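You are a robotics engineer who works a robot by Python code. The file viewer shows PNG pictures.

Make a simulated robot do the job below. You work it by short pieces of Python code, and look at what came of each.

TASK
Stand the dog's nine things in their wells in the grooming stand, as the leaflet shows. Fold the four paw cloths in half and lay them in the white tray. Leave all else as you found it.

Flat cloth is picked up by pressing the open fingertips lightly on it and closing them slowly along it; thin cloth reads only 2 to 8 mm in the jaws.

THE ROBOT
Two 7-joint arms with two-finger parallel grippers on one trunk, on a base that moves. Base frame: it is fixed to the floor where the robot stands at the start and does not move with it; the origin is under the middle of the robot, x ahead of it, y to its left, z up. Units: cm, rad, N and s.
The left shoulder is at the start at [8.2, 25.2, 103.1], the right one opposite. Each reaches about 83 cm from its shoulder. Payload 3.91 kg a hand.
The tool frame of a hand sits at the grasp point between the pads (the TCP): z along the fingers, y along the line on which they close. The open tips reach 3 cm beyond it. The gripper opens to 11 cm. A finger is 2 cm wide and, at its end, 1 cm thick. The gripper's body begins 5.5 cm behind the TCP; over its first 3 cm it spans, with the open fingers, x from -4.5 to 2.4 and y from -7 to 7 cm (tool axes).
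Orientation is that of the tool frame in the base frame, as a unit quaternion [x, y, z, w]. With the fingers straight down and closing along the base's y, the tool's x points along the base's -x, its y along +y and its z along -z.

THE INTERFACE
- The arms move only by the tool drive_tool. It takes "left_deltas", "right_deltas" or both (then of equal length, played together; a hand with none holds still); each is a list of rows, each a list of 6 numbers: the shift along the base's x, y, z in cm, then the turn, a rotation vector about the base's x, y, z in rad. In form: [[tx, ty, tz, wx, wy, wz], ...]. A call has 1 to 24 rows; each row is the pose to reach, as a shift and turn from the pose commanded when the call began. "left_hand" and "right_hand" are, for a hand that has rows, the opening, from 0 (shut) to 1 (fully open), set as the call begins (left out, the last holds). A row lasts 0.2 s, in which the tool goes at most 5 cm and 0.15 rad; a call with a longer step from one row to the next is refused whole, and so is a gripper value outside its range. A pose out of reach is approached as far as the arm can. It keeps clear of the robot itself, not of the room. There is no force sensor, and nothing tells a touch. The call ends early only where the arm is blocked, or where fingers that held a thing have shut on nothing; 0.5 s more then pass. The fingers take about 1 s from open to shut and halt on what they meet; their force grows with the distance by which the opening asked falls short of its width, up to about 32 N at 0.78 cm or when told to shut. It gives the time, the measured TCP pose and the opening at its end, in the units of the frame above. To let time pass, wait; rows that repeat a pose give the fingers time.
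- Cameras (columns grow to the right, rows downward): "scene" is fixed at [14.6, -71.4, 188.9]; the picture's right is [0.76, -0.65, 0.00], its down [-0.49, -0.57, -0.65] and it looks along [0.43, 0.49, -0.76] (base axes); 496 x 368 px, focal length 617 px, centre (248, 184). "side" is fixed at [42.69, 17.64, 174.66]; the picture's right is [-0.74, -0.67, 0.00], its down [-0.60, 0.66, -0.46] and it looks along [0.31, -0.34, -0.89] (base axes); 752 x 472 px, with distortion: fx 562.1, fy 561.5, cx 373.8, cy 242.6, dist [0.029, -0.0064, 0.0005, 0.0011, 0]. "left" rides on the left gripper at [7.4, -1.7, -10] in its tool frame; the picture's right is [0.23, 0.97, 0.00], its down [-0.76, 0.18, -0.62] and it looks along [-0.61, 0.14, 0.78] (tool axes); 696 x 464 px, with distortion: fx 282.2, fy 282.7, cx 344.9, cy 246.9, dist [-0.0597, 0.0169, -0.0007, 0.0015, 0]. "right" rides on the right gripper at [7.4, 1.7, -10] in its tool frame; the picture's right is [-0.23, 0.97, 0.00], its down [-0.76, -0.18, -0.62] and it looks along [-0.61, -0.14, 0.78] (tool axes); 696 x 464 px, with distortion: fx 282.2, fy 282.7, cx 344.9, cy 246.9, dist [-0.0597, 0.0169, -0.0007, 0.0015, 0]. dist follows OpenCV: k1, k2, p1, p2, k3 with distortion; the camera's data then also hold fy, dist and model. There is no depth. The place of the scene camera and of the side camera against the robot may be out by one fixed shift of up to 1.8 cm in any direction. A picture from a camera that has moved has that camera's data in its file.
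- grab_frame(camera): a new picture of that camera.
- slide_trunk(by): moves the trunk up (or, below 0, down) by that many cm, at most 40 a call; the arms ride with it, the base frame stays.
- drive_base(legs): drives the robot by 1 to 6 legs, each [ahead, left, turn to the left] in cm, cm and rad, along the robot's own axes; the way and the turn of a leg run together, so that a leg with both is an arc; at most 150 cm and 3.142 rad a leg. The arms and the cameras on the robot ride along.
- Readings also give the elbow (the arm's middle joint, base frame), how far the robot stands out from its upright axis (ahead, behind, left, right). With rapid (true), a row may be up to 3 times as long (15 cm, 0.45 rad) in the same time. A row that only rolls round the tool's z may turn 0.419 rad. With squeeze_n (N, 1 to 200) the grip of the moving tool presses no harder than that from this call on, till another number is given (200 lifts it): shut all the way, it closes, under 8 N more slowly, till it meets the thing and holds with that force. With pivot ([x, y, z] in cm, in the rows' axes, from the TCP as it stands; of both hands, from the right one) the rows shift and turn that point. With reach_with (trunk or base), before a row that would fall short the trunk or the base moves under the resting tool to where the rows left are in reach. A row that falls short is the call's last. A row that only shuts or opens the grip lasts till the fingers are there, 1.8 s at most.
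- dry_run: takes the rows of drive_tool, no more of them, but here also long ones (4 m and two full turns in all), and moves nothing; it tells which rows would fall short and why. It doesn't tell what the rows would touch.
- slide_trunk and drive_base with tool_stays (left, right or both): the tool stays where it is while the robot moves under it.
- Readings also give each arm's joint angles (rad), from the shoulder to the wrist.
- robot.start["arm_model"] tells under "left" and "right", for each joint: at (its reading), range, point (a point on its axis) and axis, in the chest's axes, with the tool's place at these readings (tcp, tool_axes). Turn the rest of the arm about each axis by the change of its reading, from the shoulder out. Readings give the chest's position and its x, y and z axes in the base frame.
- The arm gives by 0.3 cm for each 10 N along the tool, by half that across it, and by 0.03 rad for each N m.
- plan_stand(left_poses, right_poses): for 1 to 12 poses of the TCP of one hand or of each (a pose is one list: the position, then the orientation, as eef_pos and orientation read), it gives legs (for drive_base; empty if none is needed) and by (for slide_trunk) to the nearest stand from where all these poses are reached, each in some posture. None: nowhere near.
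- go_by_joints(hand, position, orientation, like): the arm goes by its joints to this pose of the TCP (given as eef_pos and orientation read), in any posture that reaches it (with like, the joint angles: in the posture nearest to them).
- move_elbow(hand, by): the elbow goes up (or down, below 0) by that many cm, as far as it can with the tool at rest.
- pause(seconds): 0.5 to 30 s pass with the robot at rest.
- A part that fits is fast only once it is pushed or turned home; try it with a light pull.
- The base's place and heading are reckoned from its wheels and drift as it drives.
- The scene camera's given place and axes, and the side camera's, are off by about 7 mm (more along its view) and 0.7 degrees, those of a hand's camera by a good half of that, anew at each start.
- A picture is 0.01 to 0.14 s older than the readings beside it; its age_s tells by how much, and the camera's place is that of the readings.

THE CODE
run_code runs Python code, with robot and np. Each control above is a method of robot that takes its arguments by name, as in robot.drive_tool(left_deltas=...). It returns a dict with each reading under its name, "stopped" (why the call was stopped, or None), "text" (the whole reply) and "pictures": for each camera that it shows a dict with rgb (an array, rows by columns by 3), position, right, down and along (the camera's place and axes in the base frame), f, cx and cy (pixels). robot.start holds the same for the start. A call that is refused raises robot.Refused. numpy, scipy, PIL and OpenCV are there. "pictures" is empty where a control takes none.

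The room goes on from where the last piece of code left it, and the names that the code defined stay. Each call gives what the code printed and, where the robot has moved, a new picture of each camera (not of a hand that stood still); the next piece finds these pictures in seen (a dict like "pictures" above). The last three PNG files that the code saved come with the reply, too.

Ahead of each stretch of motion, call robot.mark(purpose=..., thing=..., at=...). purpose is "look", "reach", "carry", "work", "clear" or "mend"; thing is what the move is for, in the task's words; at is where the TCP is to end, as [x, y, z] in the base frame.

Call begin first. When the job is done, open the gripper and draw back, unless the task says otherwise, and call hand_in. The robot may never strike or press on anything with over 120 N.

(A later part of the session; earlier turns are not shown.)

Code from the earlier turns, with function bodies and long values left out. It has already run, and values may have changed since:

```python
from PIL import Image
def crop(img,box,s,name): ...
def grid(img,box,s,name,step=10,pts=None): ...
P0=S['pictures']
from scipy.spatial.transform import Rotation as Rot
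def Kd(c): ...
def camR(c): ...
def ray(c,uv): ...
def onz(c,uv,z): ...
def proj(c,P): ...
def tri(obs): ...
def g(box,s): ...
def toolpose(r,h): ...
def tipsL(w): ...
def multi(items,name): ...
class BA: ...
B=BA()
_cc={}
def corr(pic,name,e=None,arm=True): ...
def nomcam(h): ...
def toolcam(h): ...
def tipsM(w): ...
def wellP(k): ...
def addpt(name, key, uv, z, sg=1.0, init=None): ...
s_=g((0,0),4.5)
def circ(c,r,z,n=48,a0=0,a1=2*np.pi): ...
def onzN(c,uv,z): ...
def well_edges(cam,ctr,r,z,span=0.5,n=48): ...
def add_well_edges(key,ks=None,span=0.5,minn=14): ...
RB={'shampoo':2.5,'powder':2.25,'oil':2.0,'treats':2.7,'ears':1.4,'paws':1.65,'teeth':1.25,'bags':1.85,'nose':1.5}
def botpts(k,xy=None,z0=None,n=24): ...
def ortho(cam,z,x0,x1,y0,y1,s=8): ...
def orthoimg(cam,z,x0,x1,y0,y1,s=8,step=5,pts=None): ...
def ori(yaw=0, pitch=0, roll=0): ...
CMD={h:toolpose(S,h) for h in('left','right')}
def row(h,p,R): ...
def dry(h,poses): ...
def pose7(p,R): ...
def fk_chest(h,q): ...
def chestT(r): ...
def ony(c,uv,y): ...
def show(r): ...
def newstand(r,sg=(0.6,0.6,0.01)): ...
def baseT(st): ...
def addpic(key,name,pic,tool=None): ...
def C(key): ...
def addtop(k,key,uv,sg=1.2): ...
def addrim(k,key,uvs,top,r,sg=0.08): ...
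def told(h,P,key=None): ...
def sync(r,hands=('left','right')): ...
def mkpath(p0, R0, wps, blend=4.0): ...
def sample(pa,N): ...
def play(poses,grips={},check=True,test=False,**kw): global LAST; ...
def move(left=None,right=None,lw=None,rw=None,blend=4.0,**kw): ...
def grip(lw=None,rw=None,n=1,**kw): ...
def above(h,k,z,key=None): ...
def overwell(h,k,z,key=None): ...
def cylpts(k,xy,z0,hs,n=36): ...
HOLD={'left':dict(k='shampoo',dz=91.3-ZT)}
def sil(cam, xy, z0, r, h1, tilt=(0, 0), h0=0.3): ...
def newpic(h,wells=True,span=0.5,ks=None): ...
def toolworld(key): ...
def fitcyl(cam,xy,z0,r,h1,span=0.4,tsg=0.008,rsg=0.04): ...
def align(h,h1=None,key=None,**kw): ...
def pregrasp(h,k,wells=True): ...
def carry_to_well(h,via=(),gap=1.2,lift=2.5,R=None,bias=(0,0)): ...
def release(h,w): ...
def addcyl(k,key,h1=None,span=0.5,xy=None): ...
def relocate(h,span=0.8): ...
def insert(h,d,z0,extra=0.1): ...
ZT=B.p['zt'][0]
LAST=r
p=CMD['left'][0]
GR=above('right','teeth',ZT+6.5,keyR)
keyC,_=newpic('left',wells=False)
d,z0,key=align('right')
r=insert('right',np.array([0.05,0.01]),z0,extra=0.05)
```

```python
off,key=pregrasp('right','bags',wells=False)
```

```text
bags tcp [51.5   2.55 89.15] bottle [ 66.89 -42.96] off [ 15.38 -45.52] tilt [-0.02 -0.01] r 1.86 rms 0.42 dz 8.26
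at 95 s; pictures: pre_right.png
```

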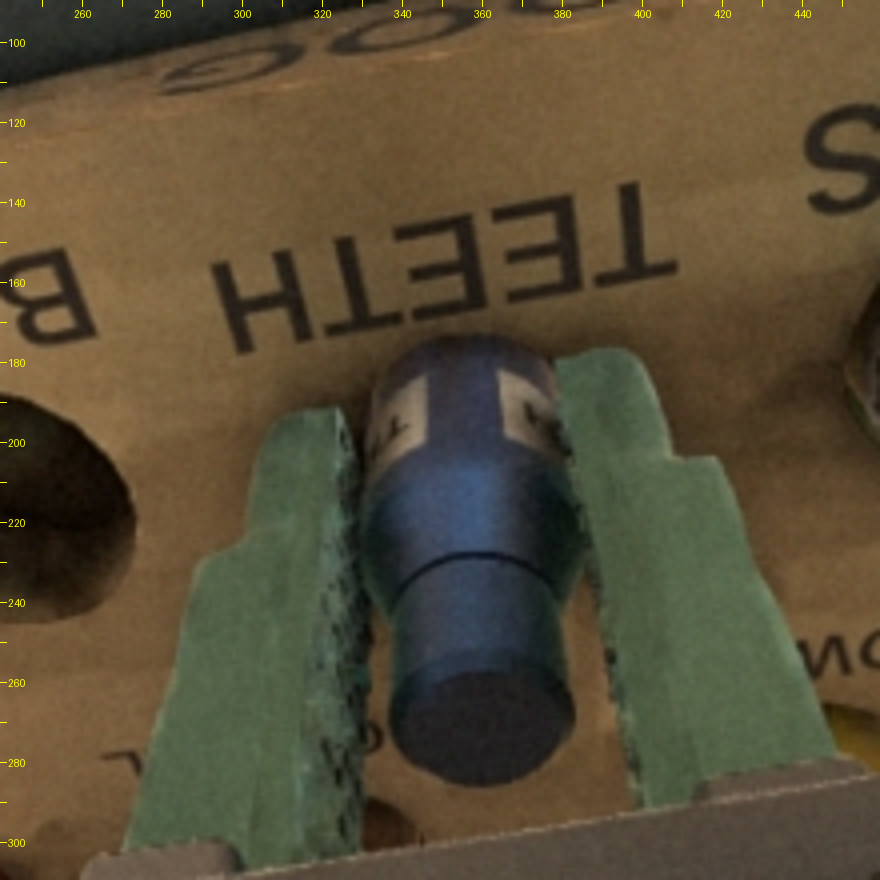

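```python
HOLD['right']['k']='teeth'
r=release('right',4.4)
p=CMD['right'][0];GR=above('right','bags',ZT+6.35)+[0.3,-0.05,0.08]
robot.mark(purpose='reach',thing='bags jar',at=GR.tolist())
r=move(right=[(p+[0,0,8],None),(np.r_[GR[:2],96],None),(GR,None,2.5)],blend=[2,3],rw=5.6)
def fresh(*cams):
    for c_ in cams: seen[c_]=robot.grab_frame(camera=c_)['pictures'][c_]
fresh('right');off,key=pregrasp('right','bags',wells=False)
```

```text
right t 95.5 at [51.63  2.01 89.08] err [-0.11  0.01 -0.04] [ 0.   -0.23 -0.23] w 4.39 q [1.808, 0.466, -1.47, 2.112, 1.374, -1.674, 1.62]
right t 99.7 at [ 66.69 -43.77  87.39] err [-0.07 -0.01  0.02] [ 0.11 -0.23  0.11] w 5.6 q [1.778, 1.136, -1.363, 1.297, 1.473, -1.496, 0.141]
bags tcp [ 66.96 -43.12  87.34] bottle [ 67.47 -43.24] off [ 0.51 -0.13] tilt [ 0.03 -0.02] r 1.85 rms 0.91 dz 6.45
at 100 s; pictures: scene, right, side, pre_right.png
```

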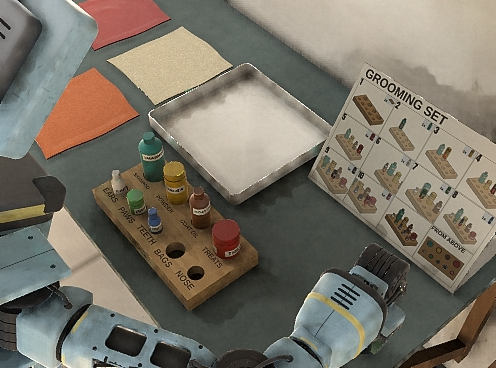

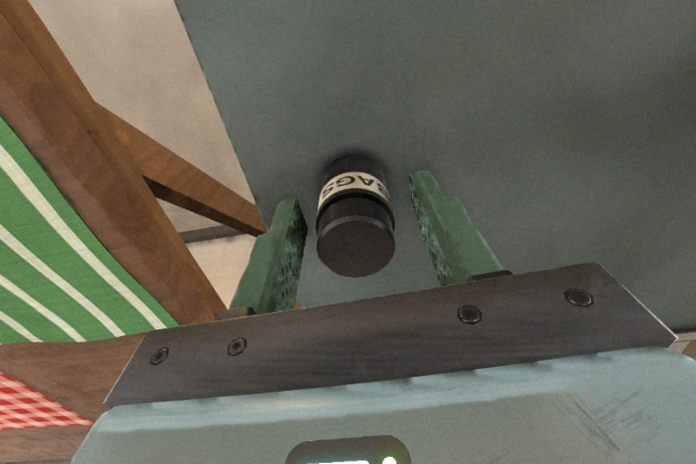

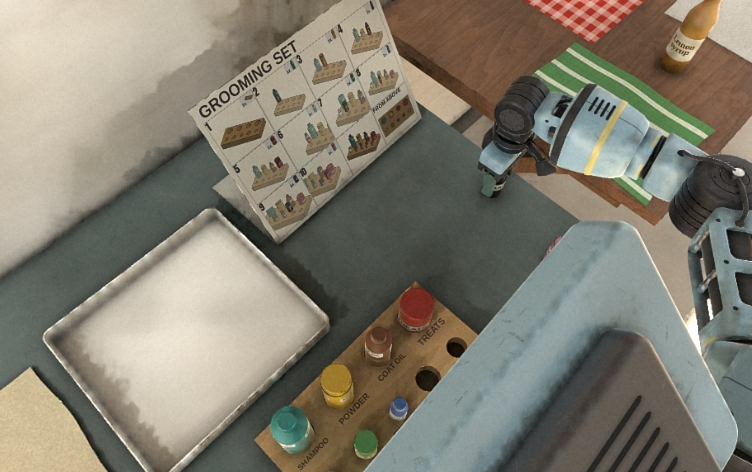

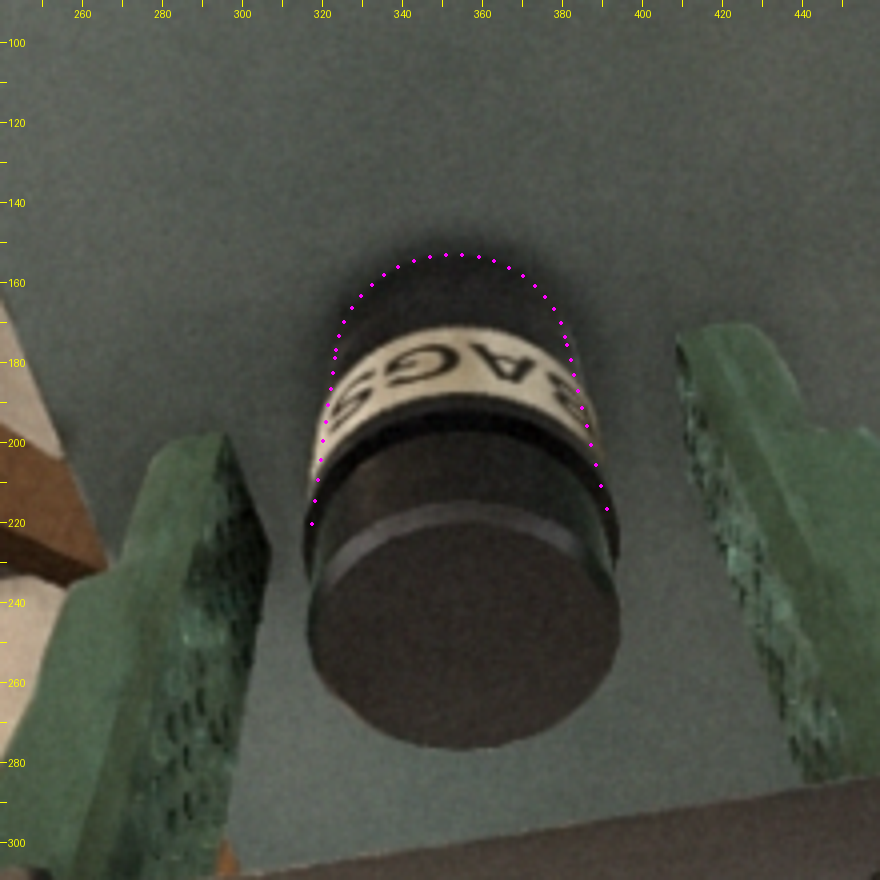

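```python
r=grip(rw=0,squeeze_n=12);HOLD['right']['dz']=6.4
r=carry_to_well('right',via=[((52,-20,95.3),None)],bias=(0.08,0.08))
fresh('right');RB['bags']=1.89
d,z0,key=align('right')
cam=C(key);p,_=toolworld(key)
grid(cam['rgb'],(290,120,420,290),7,'b.png',pts=proj(cam,np.vstack([circ(B.p['w_bags'],1.89,z0+hh,36) for hh in(0,4.7)]+[circ(B.p['w_bags'],1.68,z0+6.85,36)])))
```

```text
right t 101.8 at [ 66.69 -43.77  87.4 ] err [-0.07 -0.01  0.03] [-0.34  0.11  0.11] w 3.8 q [1.78, 1.133, -1.365, 1.295, 1.468, -1.503, 0.143]
right t 105.5 at [51.12 -5.07 92.9 ] err [-0.08  0.04  0.05] [-0.23  0.   -0.23] w 3.8 q [1.88, 0.693, -1.408, 2.248, 1.497, -1.696, 1.532]
cost 5.4 n 75 {}
right24 e [-0.039, -0.101, -0.002, -0.001, 0.0, -0.001] ['we_bags@right24', 'we_nose@right24']
bags right24 tcp [51.01 -4.67 92.85] foot [51.55 -4.65] z0 over stand 1.25 tilt deg [0.02 0.05] r 1.882 rms 0.88 -> shift [ 0.02 -0.02] by tcp [ 0.05 -0.  ]
at 105 s; pictures: scene, right, side, a.png, b.png
```

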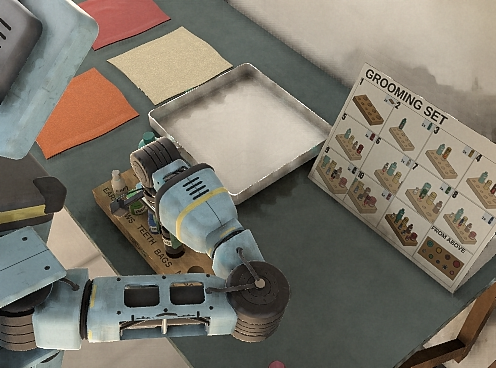

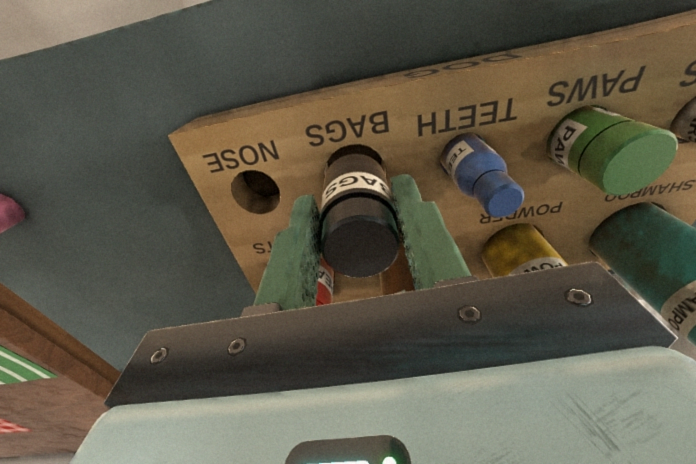

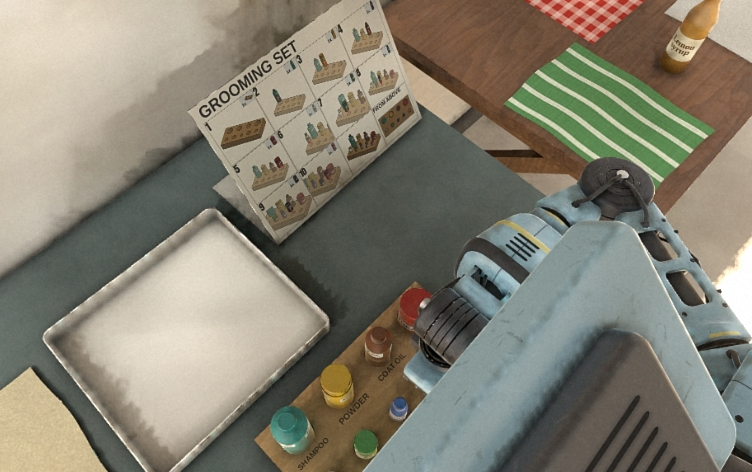

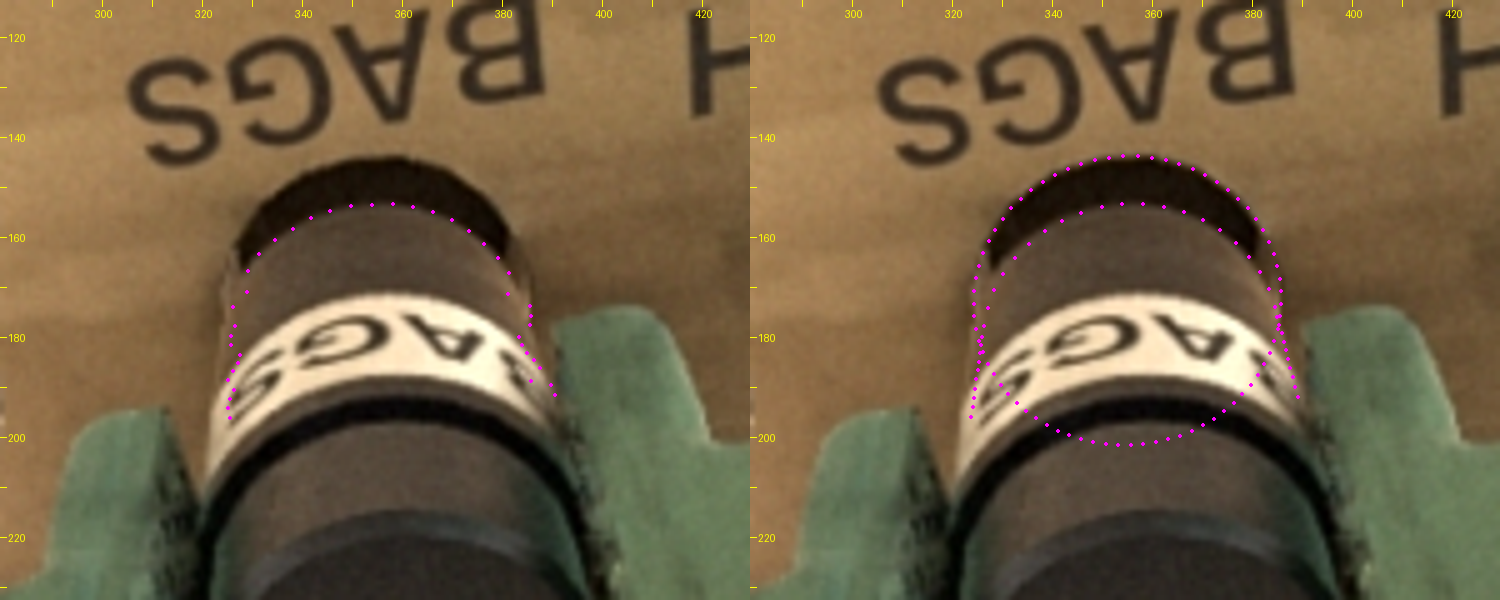

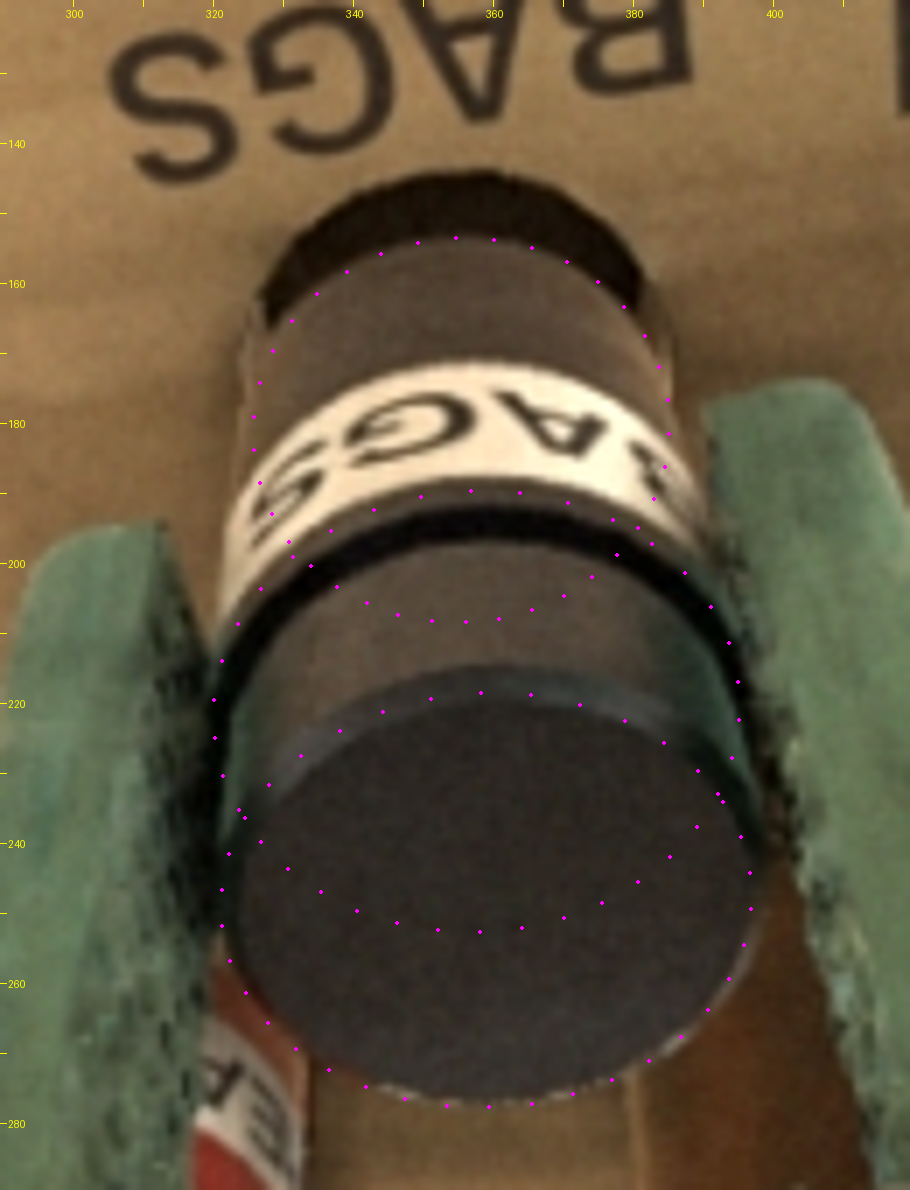

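```python
r=insert('right',np.array([0.03,-0.02]),z0,extra=0.02)
assert abs(r['right_eef_pos'][2]-CMD['right'][0][2])<0.25
r=release('right',5.2)
p=CMD['right'][0];GR=above('right','nose',ZT+6.3)+[0.25,-0.1,0.03]
robot.mark(purpose='reach',thing='nose jar',at=GR.tolist())
r=move(right=[(p+[0,0,7],None),(np.r_[GR[:2],95],None),(GR,None,2.5)],blend=[2,3])
fresh('right');off,key=pregrasp('right','nose',wells=False)
```

```text
right t 107.0 at [51.25 -5.12 88.91] err [0.02 0.01 0.04] [-0.34  0.11  0.11] w 3.8 q [1.815, 0.698, -1.48, 2.231, 1.391, -1.637, 1.506]
right t 107.5 at [51.26 -5.13 88.91] err [0.03 0.   0.04] [-0.34  0.11  0.  ] w 5.2 q [1.815, 0.698, -1.48, 2.231, 1.389, -1.637, 1.508]
right t 111.0 at [ 48.97 -38.8   87.31] err [-0.1  -0.04  0.04] [ 0.11 -0.11 -0.23] w 5.2 q [1.627, 1.628, -1.374, 2.087, 1.478, -1.361, 0.464]
nose tcp [ 49.19 -38.3   87.26] bottle [ 49.45 -38.18] off [0.26 0.12] tilt [ 0.02 -0.02] r 1.55 rms 0.72 dz 6.37
at 111 s; pictures: scene, right, side, pre_right.png
```

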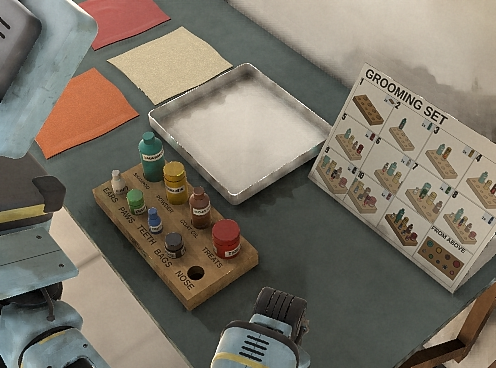

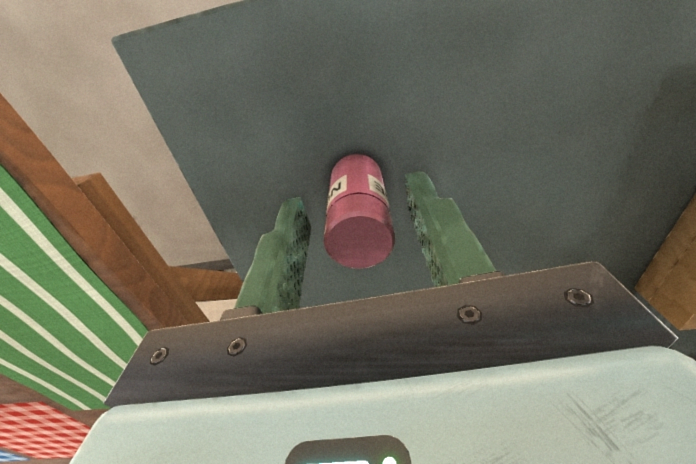

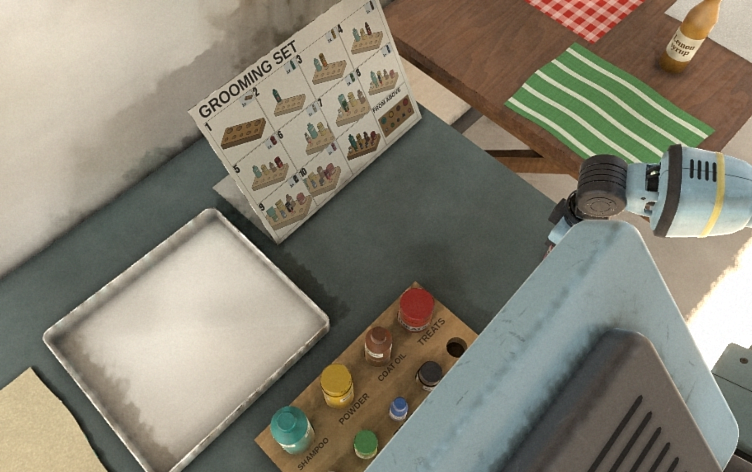

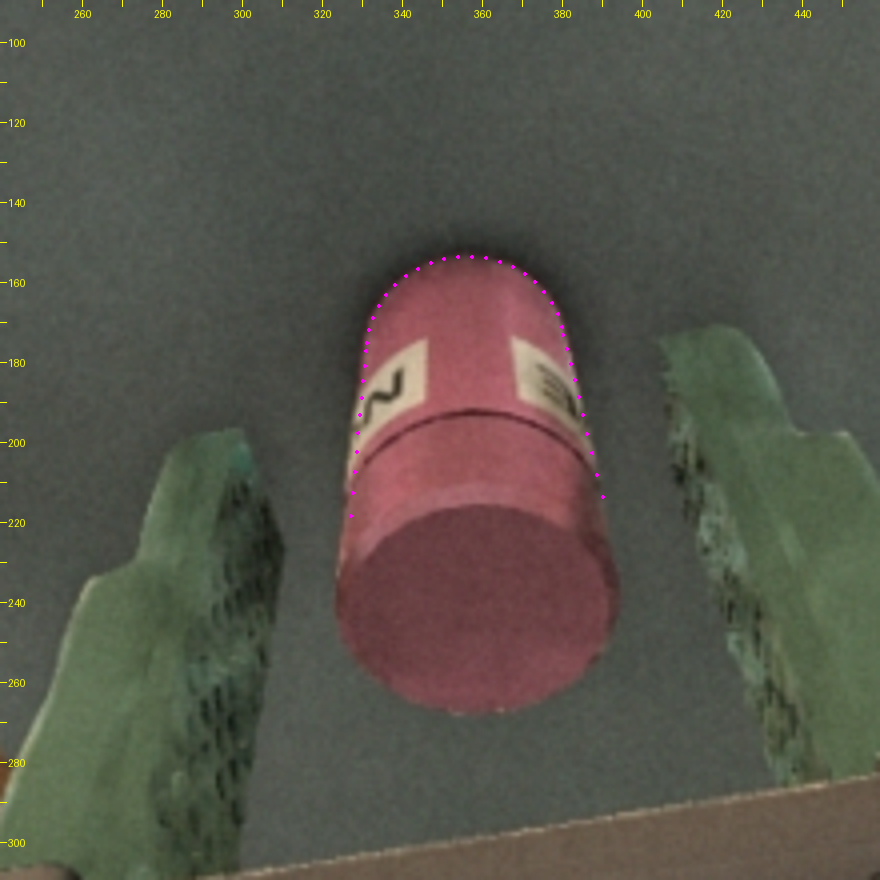

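```python
r=grip(rw=0,squeeze_n=12);HOLD['right']['dz']=6.35
r=carry_to_well('right',bias=(0.1,0.05))
fresh('right');RB['nose']=1.56
d,z0,key=align('right')
```

```text
right t 113.1 at [ 48.96 -38.77  87.29] err [-0.11 -0.01  0.02] [ 0.11 -0.11 -0.11] w 3.11 q [1.627, 1.628, -1.374, 2.087, 1.478, -1.36, 0.466]
right t 115.9 at [ 51.11 -12.26  92.82] err [-0.09  0.01  0.02] [ 0.11 -0.11 -0.11] w 3.11 q [1.841, 0.939, -1.368, 2.311, 1.497, -1.677, 1.349]
cost 6.8 n 26 {}
right26 e [-0.119, -0.088, 0.092, -0.001, 0.001, -0.001] ['we_nose@right26']
nose right26 tcp [ 50.98 -11.85  92.86] foot [ 51.26 -11.79] z0 over stand 1.31 tilt deg [-0. -0.] r 1.571 rms 0.59 -> shift [ 0.1  -0.01] by tcp [0.12 0.05]
at 116 s; pictures: scene, right, side, a.png
```

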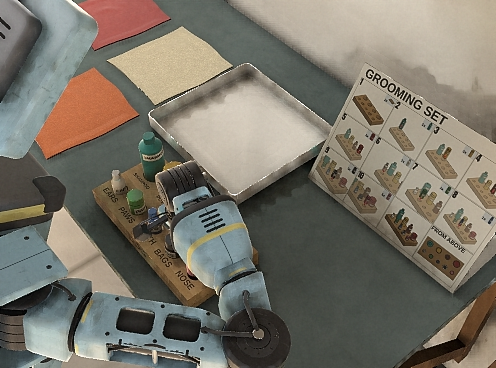

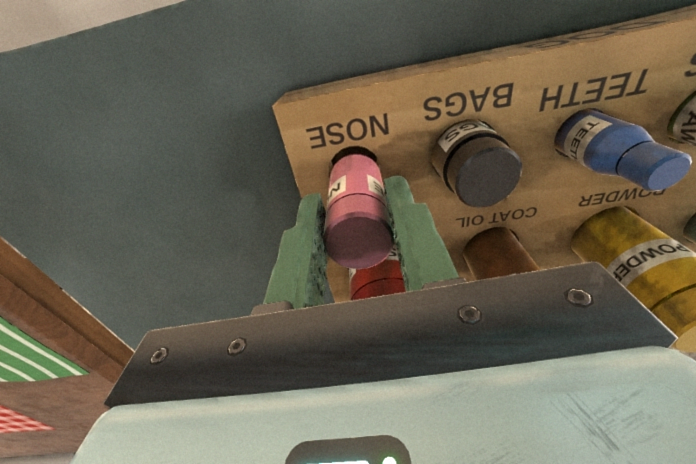

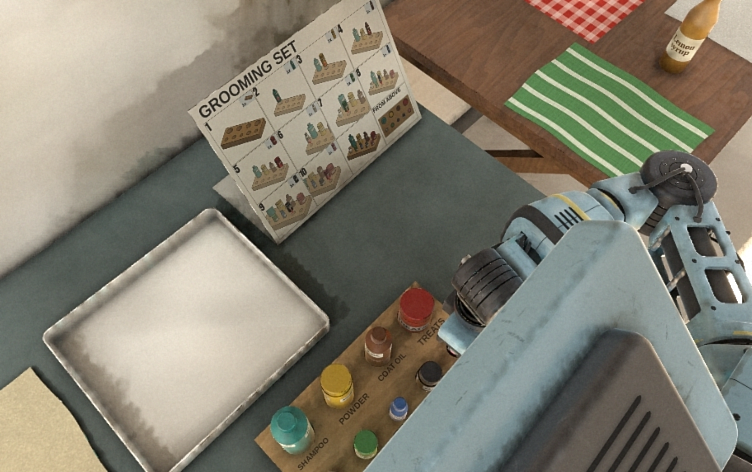

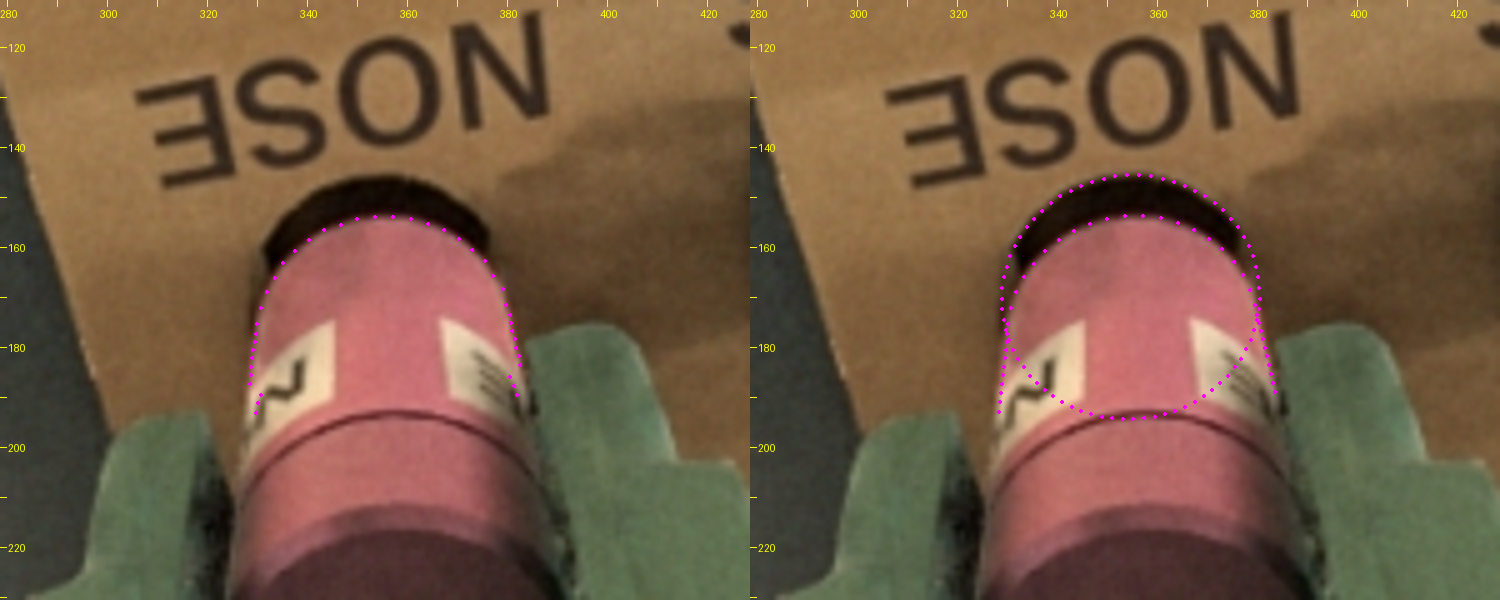

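```python
r=insert('right',np.array([0.08,-0.02]),z0,extra=-0.02)
_cc.clear()
# tray corners (rim) in scene and side
multi([(seen['side']['rgb'],(30,195,345,472),3,None)],'a.png')
grid(P0['scene']['rgb'],(140,50,345,215),6,'b.png')
im=Image.new('RGB',(1400,700))
im.paste(orthoimg(C(keyC),81.2,40,110,30,100,10),(0,0));im.paste(orthoimg(C('left0'),81.2,40,110,30,100,10),(700,0));im.save('c.png')
```

```text
right t 117.3 at [ 51.25 -12.3   88.92] err [-0.03 -0.01  0.11] [-0.11 -0.11 -0.23] w 3.11 q [1.789, 0.939, -1.443, 2.292, 1.395, -1.609, 1.335]
at 117 s; pictures: scene, right, side, a.png, b.png, c.png
```

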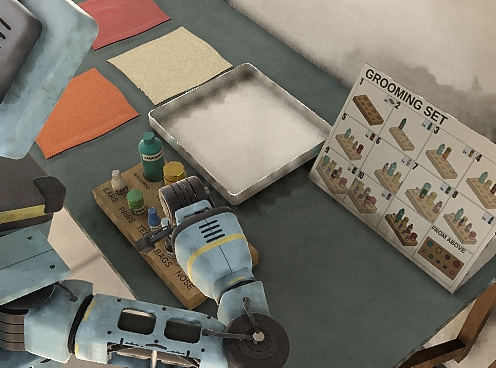

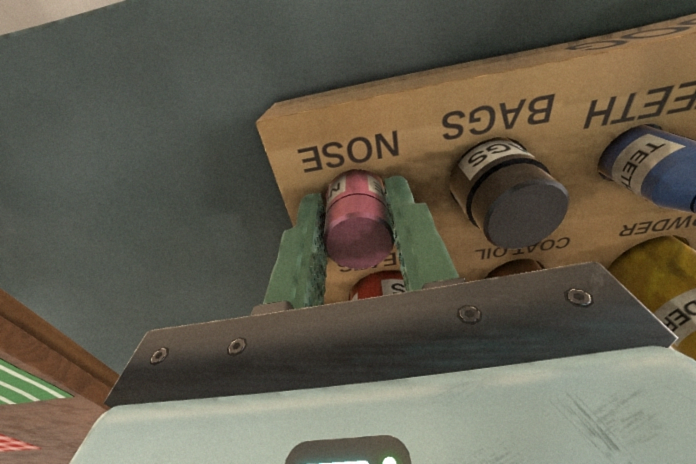

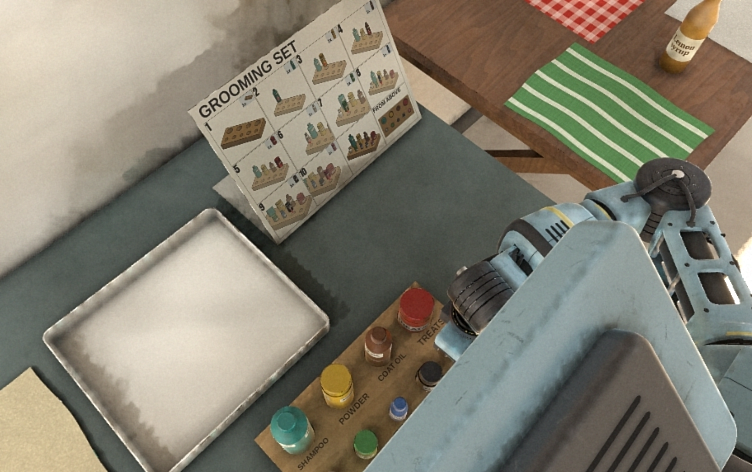

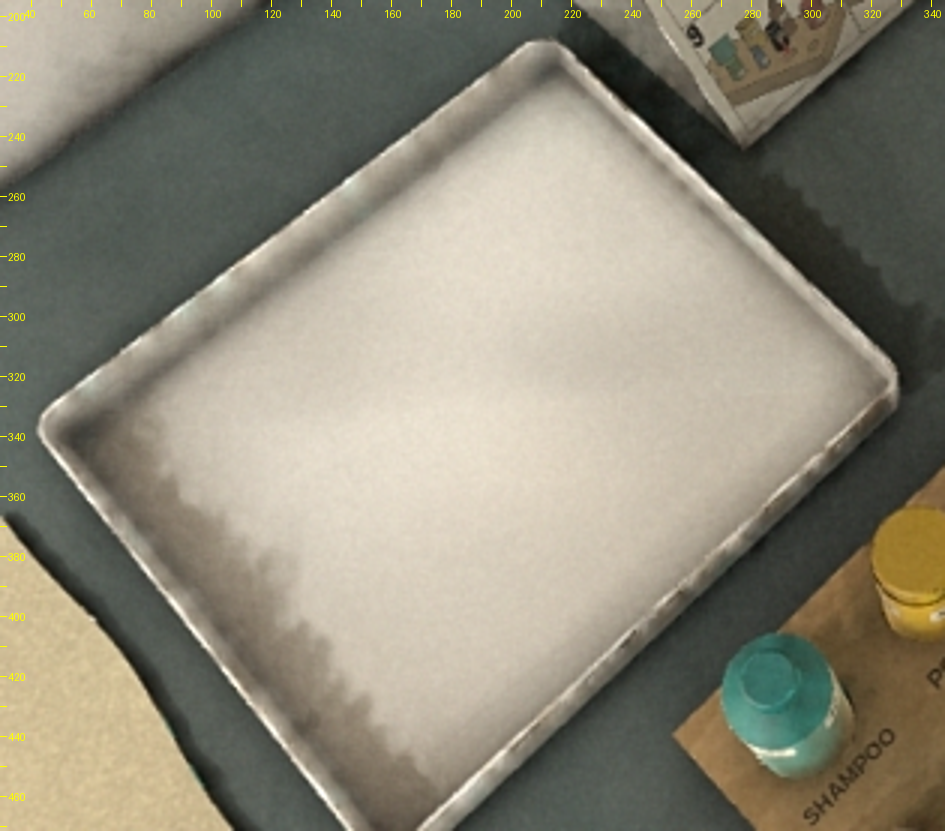

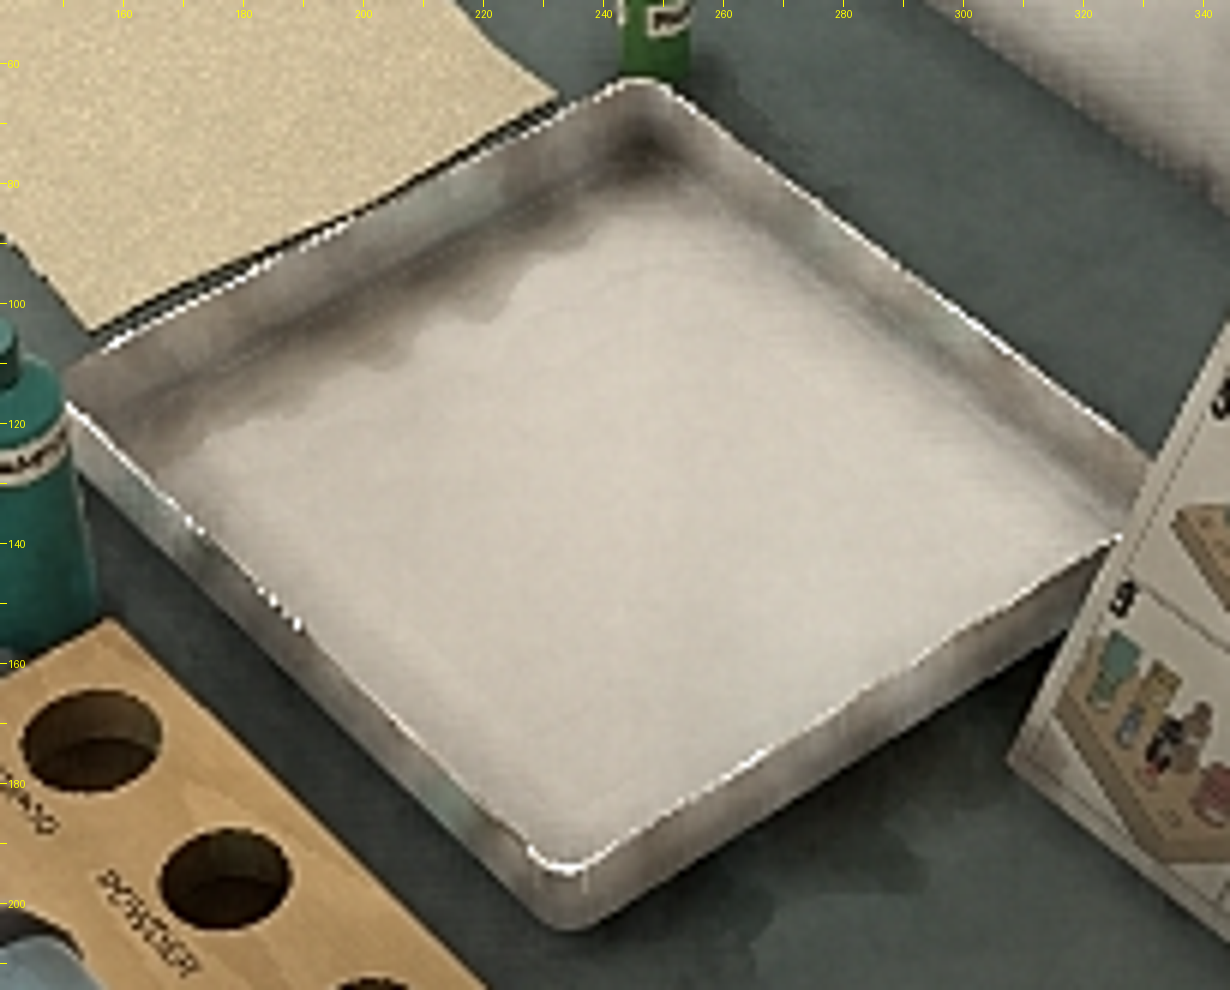

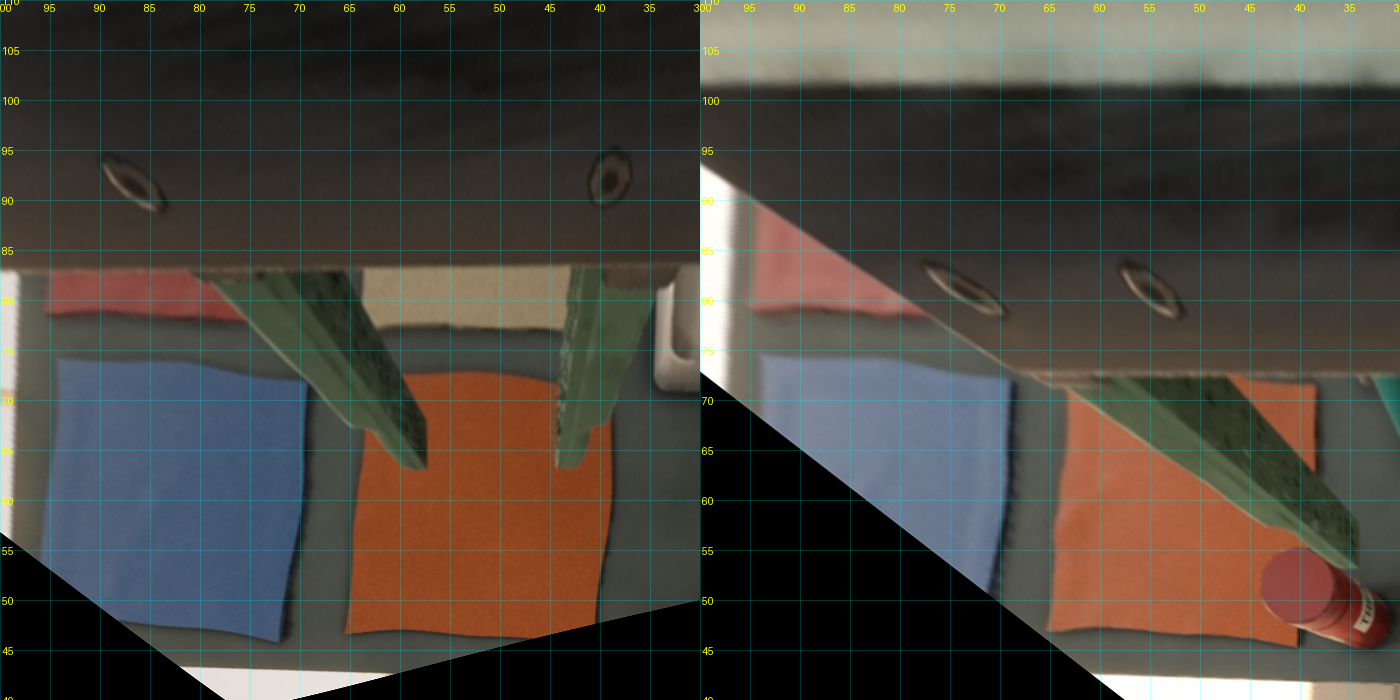

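```python
_cc.clear();sc=C('scene0');sd=C('side0');ts=g((30,195),3);tc=g((140,50),6)
print('rim far-left',tri([(sd,ts(39,430)),(sc,tc(640,78))]));print('rim near-right',tri([(sd,ts(897,383)),(sc,tc(568,870))]))
for n,uv in dict(far1=ts(150,335),far2=ts(480,75),right1=ts(600,80),right2=ts(860,335),near1=ts(800,480),near2=ts(450,810),left1=ts(100,510),left2=ts(330,805)).items(): print(n,onz(sd,uv,85))
print('leaflet bottom-left',onz(sd,ts(744,150),ZT),'top-left',tri([(sd,(188,110)),(sc,(364.5,62.5))]))
print('beige',[onz(sc,s_(*uv),81.2)[:2] for uv in[(697,472),(480,272),(821,117),(1048,295)]])
print('red',[onz(sc,s_(*uv),81.2)[:2] for uv in[(428,228),(254,54),(770,86)]])
bx,by,_=LAST['robot x, y, heading']
def hori(h,pitch=0,yaw=0): return Rot.from_euler('z',yaw,degrees=True)*Rot.from_euler('y',-pitch,degrees=True)*ori(-90 if h=='left' else 90)
def emul(base,seq,half=10.5):
    sh=np.array([bx-base[0],by-base[1],0]);a_={}
    for h,sg in(('left',1),('right',-1)):
        a_[h+'_deltas']=[row(h,CMD[h][0]+[0,0,14 if h=='right' else 0],CMD[h][1])]+[row(h,np.array([x,y+sg*half,z])+sh,hori(h,pt)) for x,y,z,pt in seq]
    print(base,robot.dry_run(**a_)['text'])
emul((29,42),[(80,50.5,101,0),(80,50.5,84,0),(85,50.5,100,15),(87,45,112,30),(87,38,112,30)])
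emul((29,22),[(80,18,101,0),(87,18,112,30),(88,18,106,30),(101,18,95,30),(92,18,88,15),(91,18,85,10)])
emul((31,20),[(80,18,101,0),(87,18,112,30),(88,18,106,30),(101,18,95,30),(92,18,88,15),(91,18,85,0)])
emul((29,66),[(80,81,101,0),(80,81,84,0),(85,75,100,15),(87,65,112,30)])
```

```text
rim far-left (array([103.27,  32.97,  84.68]), [0.08, 0.08])
rim near-right (array([70.37, -0.86, 84.53]), [0.26, 0.26])
far1 [103.24  25.67  85.  ]
far2 [102.86   2.35  85.  ]
right1 [97.17 -2.38 85.  ]
right2 [73.53 -1.32 85.  ]
near1 [69.98  6.85 85.  ]
near2 [70.8  30.19 85.  ]
left1 [96.66 33.22 85.  ]
left2 [75.4  34.02 85.  ]
leaflet bottom-left [89.09 -6.05 80.89] top-left (array([103.42,  -6.09, 107.35]), [0.1, 0.1])
beige [array([76.6 , 39.02]), array([77.27, 63.64]), array([103.48,  62.82]), array([102.64,  38.12])]
red [array([77.22, 69.77]), array([78.67, 94.77]), array([103.06,  68.01])]
(29, 42) left hand would fall short: row 2, 3, 4, 5, 6 (row 2: joint 6, 7 at its end (1 is at the shoulder); short by 9.8 cm and 0.716 rad; another posture of the arm reaches the last pose; with reach_with the robot looks for a place from which the rows are in reach)
(29, 22) left hand would fall short: row 2, 3, 4, 5, 6, 7 (row 2: joint 7 at its end (1 is at the shoulder); short by 10.1 cm and 0.489 rad; another posture of the arm reaches the last pose; with reach_with the robot looks for a place from which the rows are in reach)
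(31, 20) left hand would fall short: row 2, 3, 4, 5, 6, 7 (row 2: joint 7 at its end (1 is at the shoulder); short by 9.4 cm and 0.489 rad; another posture of the arm reaches the last pose; with reach_with the robot looks for a place from which the rows are in reach)
(29, 66) left hand would fall short: row 2, 3, 4, 5 (row 2: joint 7 at its end (1 is at the shoulder); short by 8.5 cm and 0.838 rad; another posture of the arm reaches the last pose; with reach_with the robot looks for a place from which the rows are in reach)
at 117 s; pictures: scene, side
```

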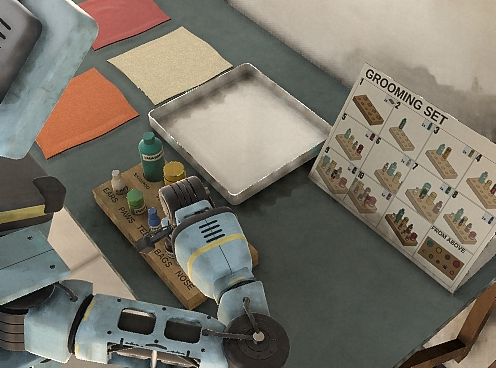

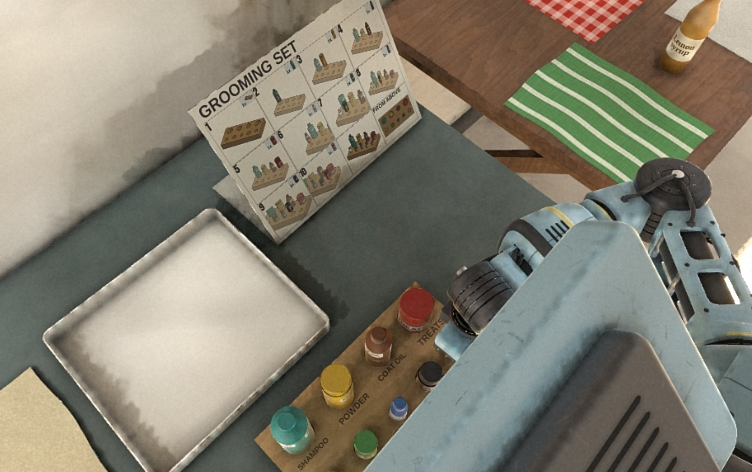

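```python
def hori(h=None,pitch=0,yaw=0): return Rot.from_euler('z',yaw,degrees=True)*Rot.from_euler('y',-pitch,degrees=True)*ori(90)
emul((29,42),[(80,50.5,101,0),(80,50.5,84,0),(85,50.5,100,15),(87,45,112,30),(87,38,112,30)])
emul((29,22),[(80,18,101,0),(87,18,112,30),(88,18,106,30),(101,18,95,30),(92,18,88,15),(91,18,85,10)])
emul((31,20),[(80,18,101,0),(87,18,112,30),(88,18,106,30),(101,18,95,20),(92,18,88,5),(91,18,85,0)])
emul((29,66),[(80,81,101,0),(80,81,84,0),(85,75,100,15),(87,65,112,30)])
```

```text
(29, 42) every row is in reach
(29, 22) every row is in reach
(31, 20) every row is in reach
(29, 66) every row is in reach
at 117 s; pictures: scene, side
```

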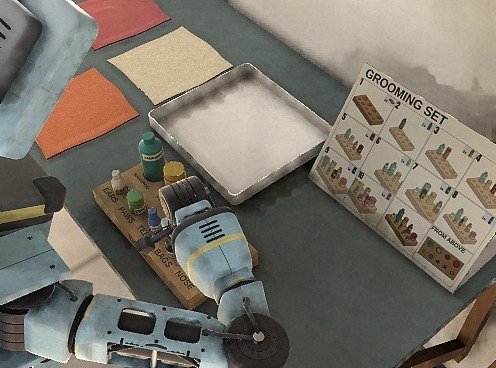

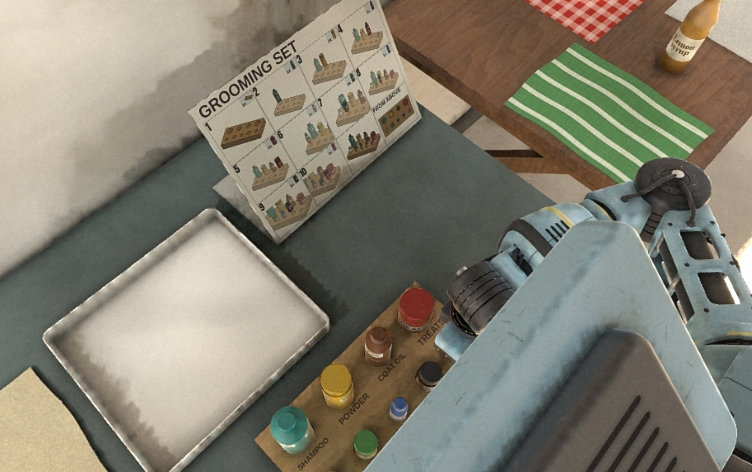

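```python
r=release('right',4.6)
p=CMD['right'][0]
robot.mark(purpose='reach',thing='beige paw cloth',at=[79.8,41.2,84.1])
r=move(right=[(p+[0,0,13],None),((63.3,8.2,103),hori())],left=[((63.9,28.5,103),hori())],blend=3,lw=3.6)
r=robot.drive_base(legs=[[16.3,33,0]]);show(r);LAST=r;sync(r);newstand(r,(0.6,0.6,0.012))
```

```text
right t 117.9 at [ 51.21 -12.23  88.81] err [-0.07  0.06  0.  ] [-0.11 -0.11 -0.23] w 4.63 q [1.787, 0.937, -1.445, 2.293, 1.391, -1.607, 1.339]
left t 122.0 at [ 63.83  28.51 103.02] err [-0.07  0.01  0.02] [-0.08  0.08  0.16] w 3.64 q [2.224, 0.728, -1.52, 1.785, -1.407, 1.703, -0.489]
right t 122.0 at [ 63.25   8.22 102.99] err [-0.05  0.02 -0.01] [ 0.    0.16 -0.16] w 4.63 q [2.135, 0.202, -1.4, 1.517, 1.646, -1.763, -0.25]
{'stopped': None, 't': 125.3, 'left_eef_pos': [80.72, 61.23, 103.01], 'left_orientation': [-0.704, 0.71, -0.001, -0.002], 'left_width': 3.64, 'left_joint angles': [2.224, 0.728, -1.518, 1.785, -1.407, 1.703, -0.489], 'right_eef_pos': [79.89, 40.94, 103.0], 'right_orientation': [-0.702, 0.712, 0.001, -0.002], 'right_width': 4.63, 'right_joint angles': [2.136, 0.202, -1.4, 1.517, 1.646, -1.763, -0.248], 'trunk travel left (down, up)': [-39.1, 12.3], 'robot x, y, heading': [30.33, 42.57, -0.02], 'stands out': [56.0, 29.0, 52.0, 36.0], 'chest position': [35.03, 42.31, 113.68]}
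at 125 s; pictures: scene, right, left, side
```

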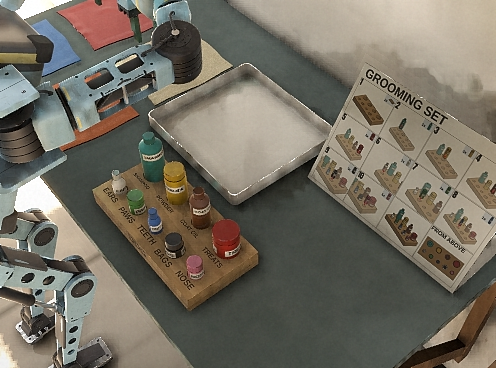

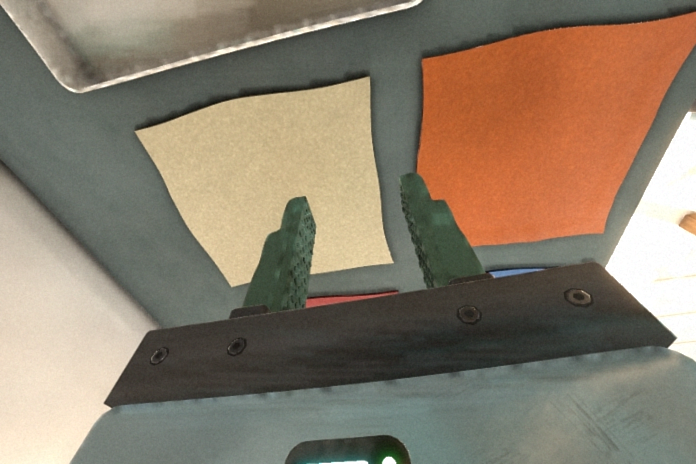

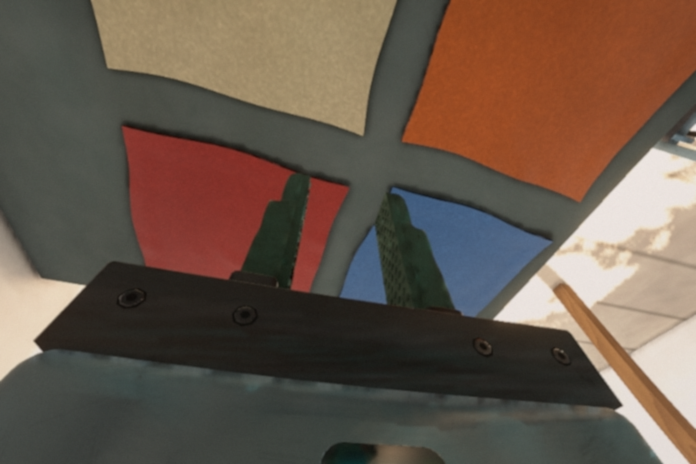

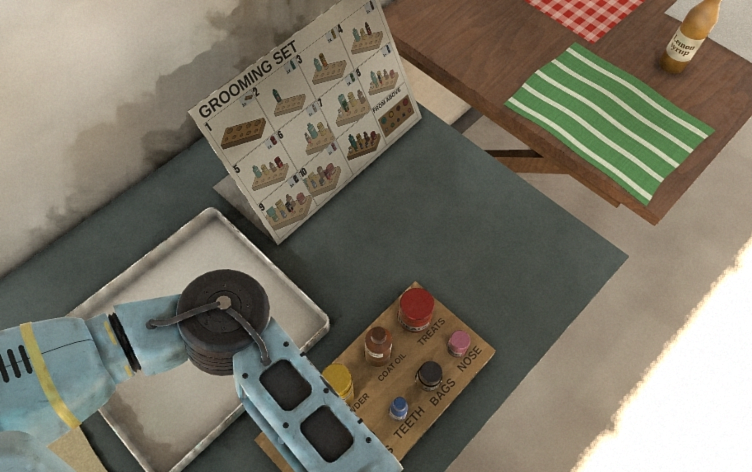

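```python
kL,_=newpic('left',wells=False);kR,_=newpic('right',wells=False);print(kL,kR)
def cornerzoom(img,uvs,name,hw=14,s=9):
    multi([(img,(int(u)-hw,int(v)-hw,int(u)+hw,int(v)+hw),s,[(u,v)]) for u,v in uvs],name)
oL=dict(beige_fl=(107,68.5),beige_nl=(364,135.5),orange_fl=(403,142.5),orange_nl=(580.5,202),red_fr=(123,126),red_nr=(348.5,185.5),blue_fr=(391,187),blue_nr=(551,239.5))
oR=dict(beige_fr=(135.5,130.5),beige_nr=(370,75.5),beige_fl=(231,287),beige_nl=(393,263.5),orange_fr=(422,59),orange_nl=(604,233.5))
oS=dict(beige_nr=s_(697,472),beige_nl=s_(480,272),red_nr=s_(428,228),orange_fl=s_(423,303))
cornerzoom(seen['left']['rgb'],list(oL.values()),'a.png',hw=11,s=8);cornerzoom(seen['right']['rgb'],list(oR.values()),'b.png',hw=13,s=9)
for key,o in((kL,oL),(kR,oR),('scene0',oS)):
    for n,uv in o.items(): addpt(n,key,np.array(uv),'zc',1.5 if key!='scene0' else 1)
def solve_sub(keys,free):
    old=B.res;B.res={k:v for k,v in old.items() if any(k.endswith('@'+x) for x in keys) or k.split('@')[0] in free};B.solve(free=free);B.res=old
names=sorted(set(oL)|set(oR))
solve_sub([kL,kR],names+['base5','e_'+kL,'e_'+kR])
for n in names+['base5','e_'+kL,'e_'+kR]: print(n,B.p[n].round(3).tolist())
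_cc.clear();print(tri([(C(kL),(558,289)),(C(kR),(683,219))]))
for uv in[(545,275),(558,289),(690,450)]: print(uv,[onz(C(kL),uv,z).round(0).tolist() for z in(0,30,60,80)])
```

```text
left27 right28
cost 5.5 n 97 {}
beige_fl [103.456, 62.971]
beige_fr [102.613, 37.854]
beige_nl [77.111, 63.625]
beige_nr [76.436, 38.746]
blue_fr [72.026, 68.752]
blue_nr [46.693, 71.101]
orange_fl [72.661, 63.292]
orange_fr [71.309, 38.403]
orange_nl [46.822, 64.858]
red_fr [103.215, 68.338]
red_nr [77.244, 69.808]
base5 [-0.703, 0.18, 0.017]
e_left27 [0.01, 0.001, -0.025, -0.0, 0.001, 0.001]
e_right28 [-0.045, 0.003, -0.115, -0.002, 0.002, 0.0]
(array([-72.39, 143.14,  -1.22]), [0.76, 0.76])
(545, 275) [[-56.0, 135.0, 0.0], [-20.0, 113.0, 30.0], [17.0, 92.0, 60.0], [41.0, 78.0, 80.0]]
(558, 289) [[-72.0, 143.0, 0.0], [-31.0, 120.0, 30.0], [9.0, 96.0, 60.0], [37.0, 81.0, 80.0]]
(690, 450) [[-472.0, 372.0, 0.0], [-325.0, 288.0, 30.0], [-178.0, 204.0, 60.0], [-80.0, 148.0, 80.0]]
at 125 s; pictures: a.png, b.png
```

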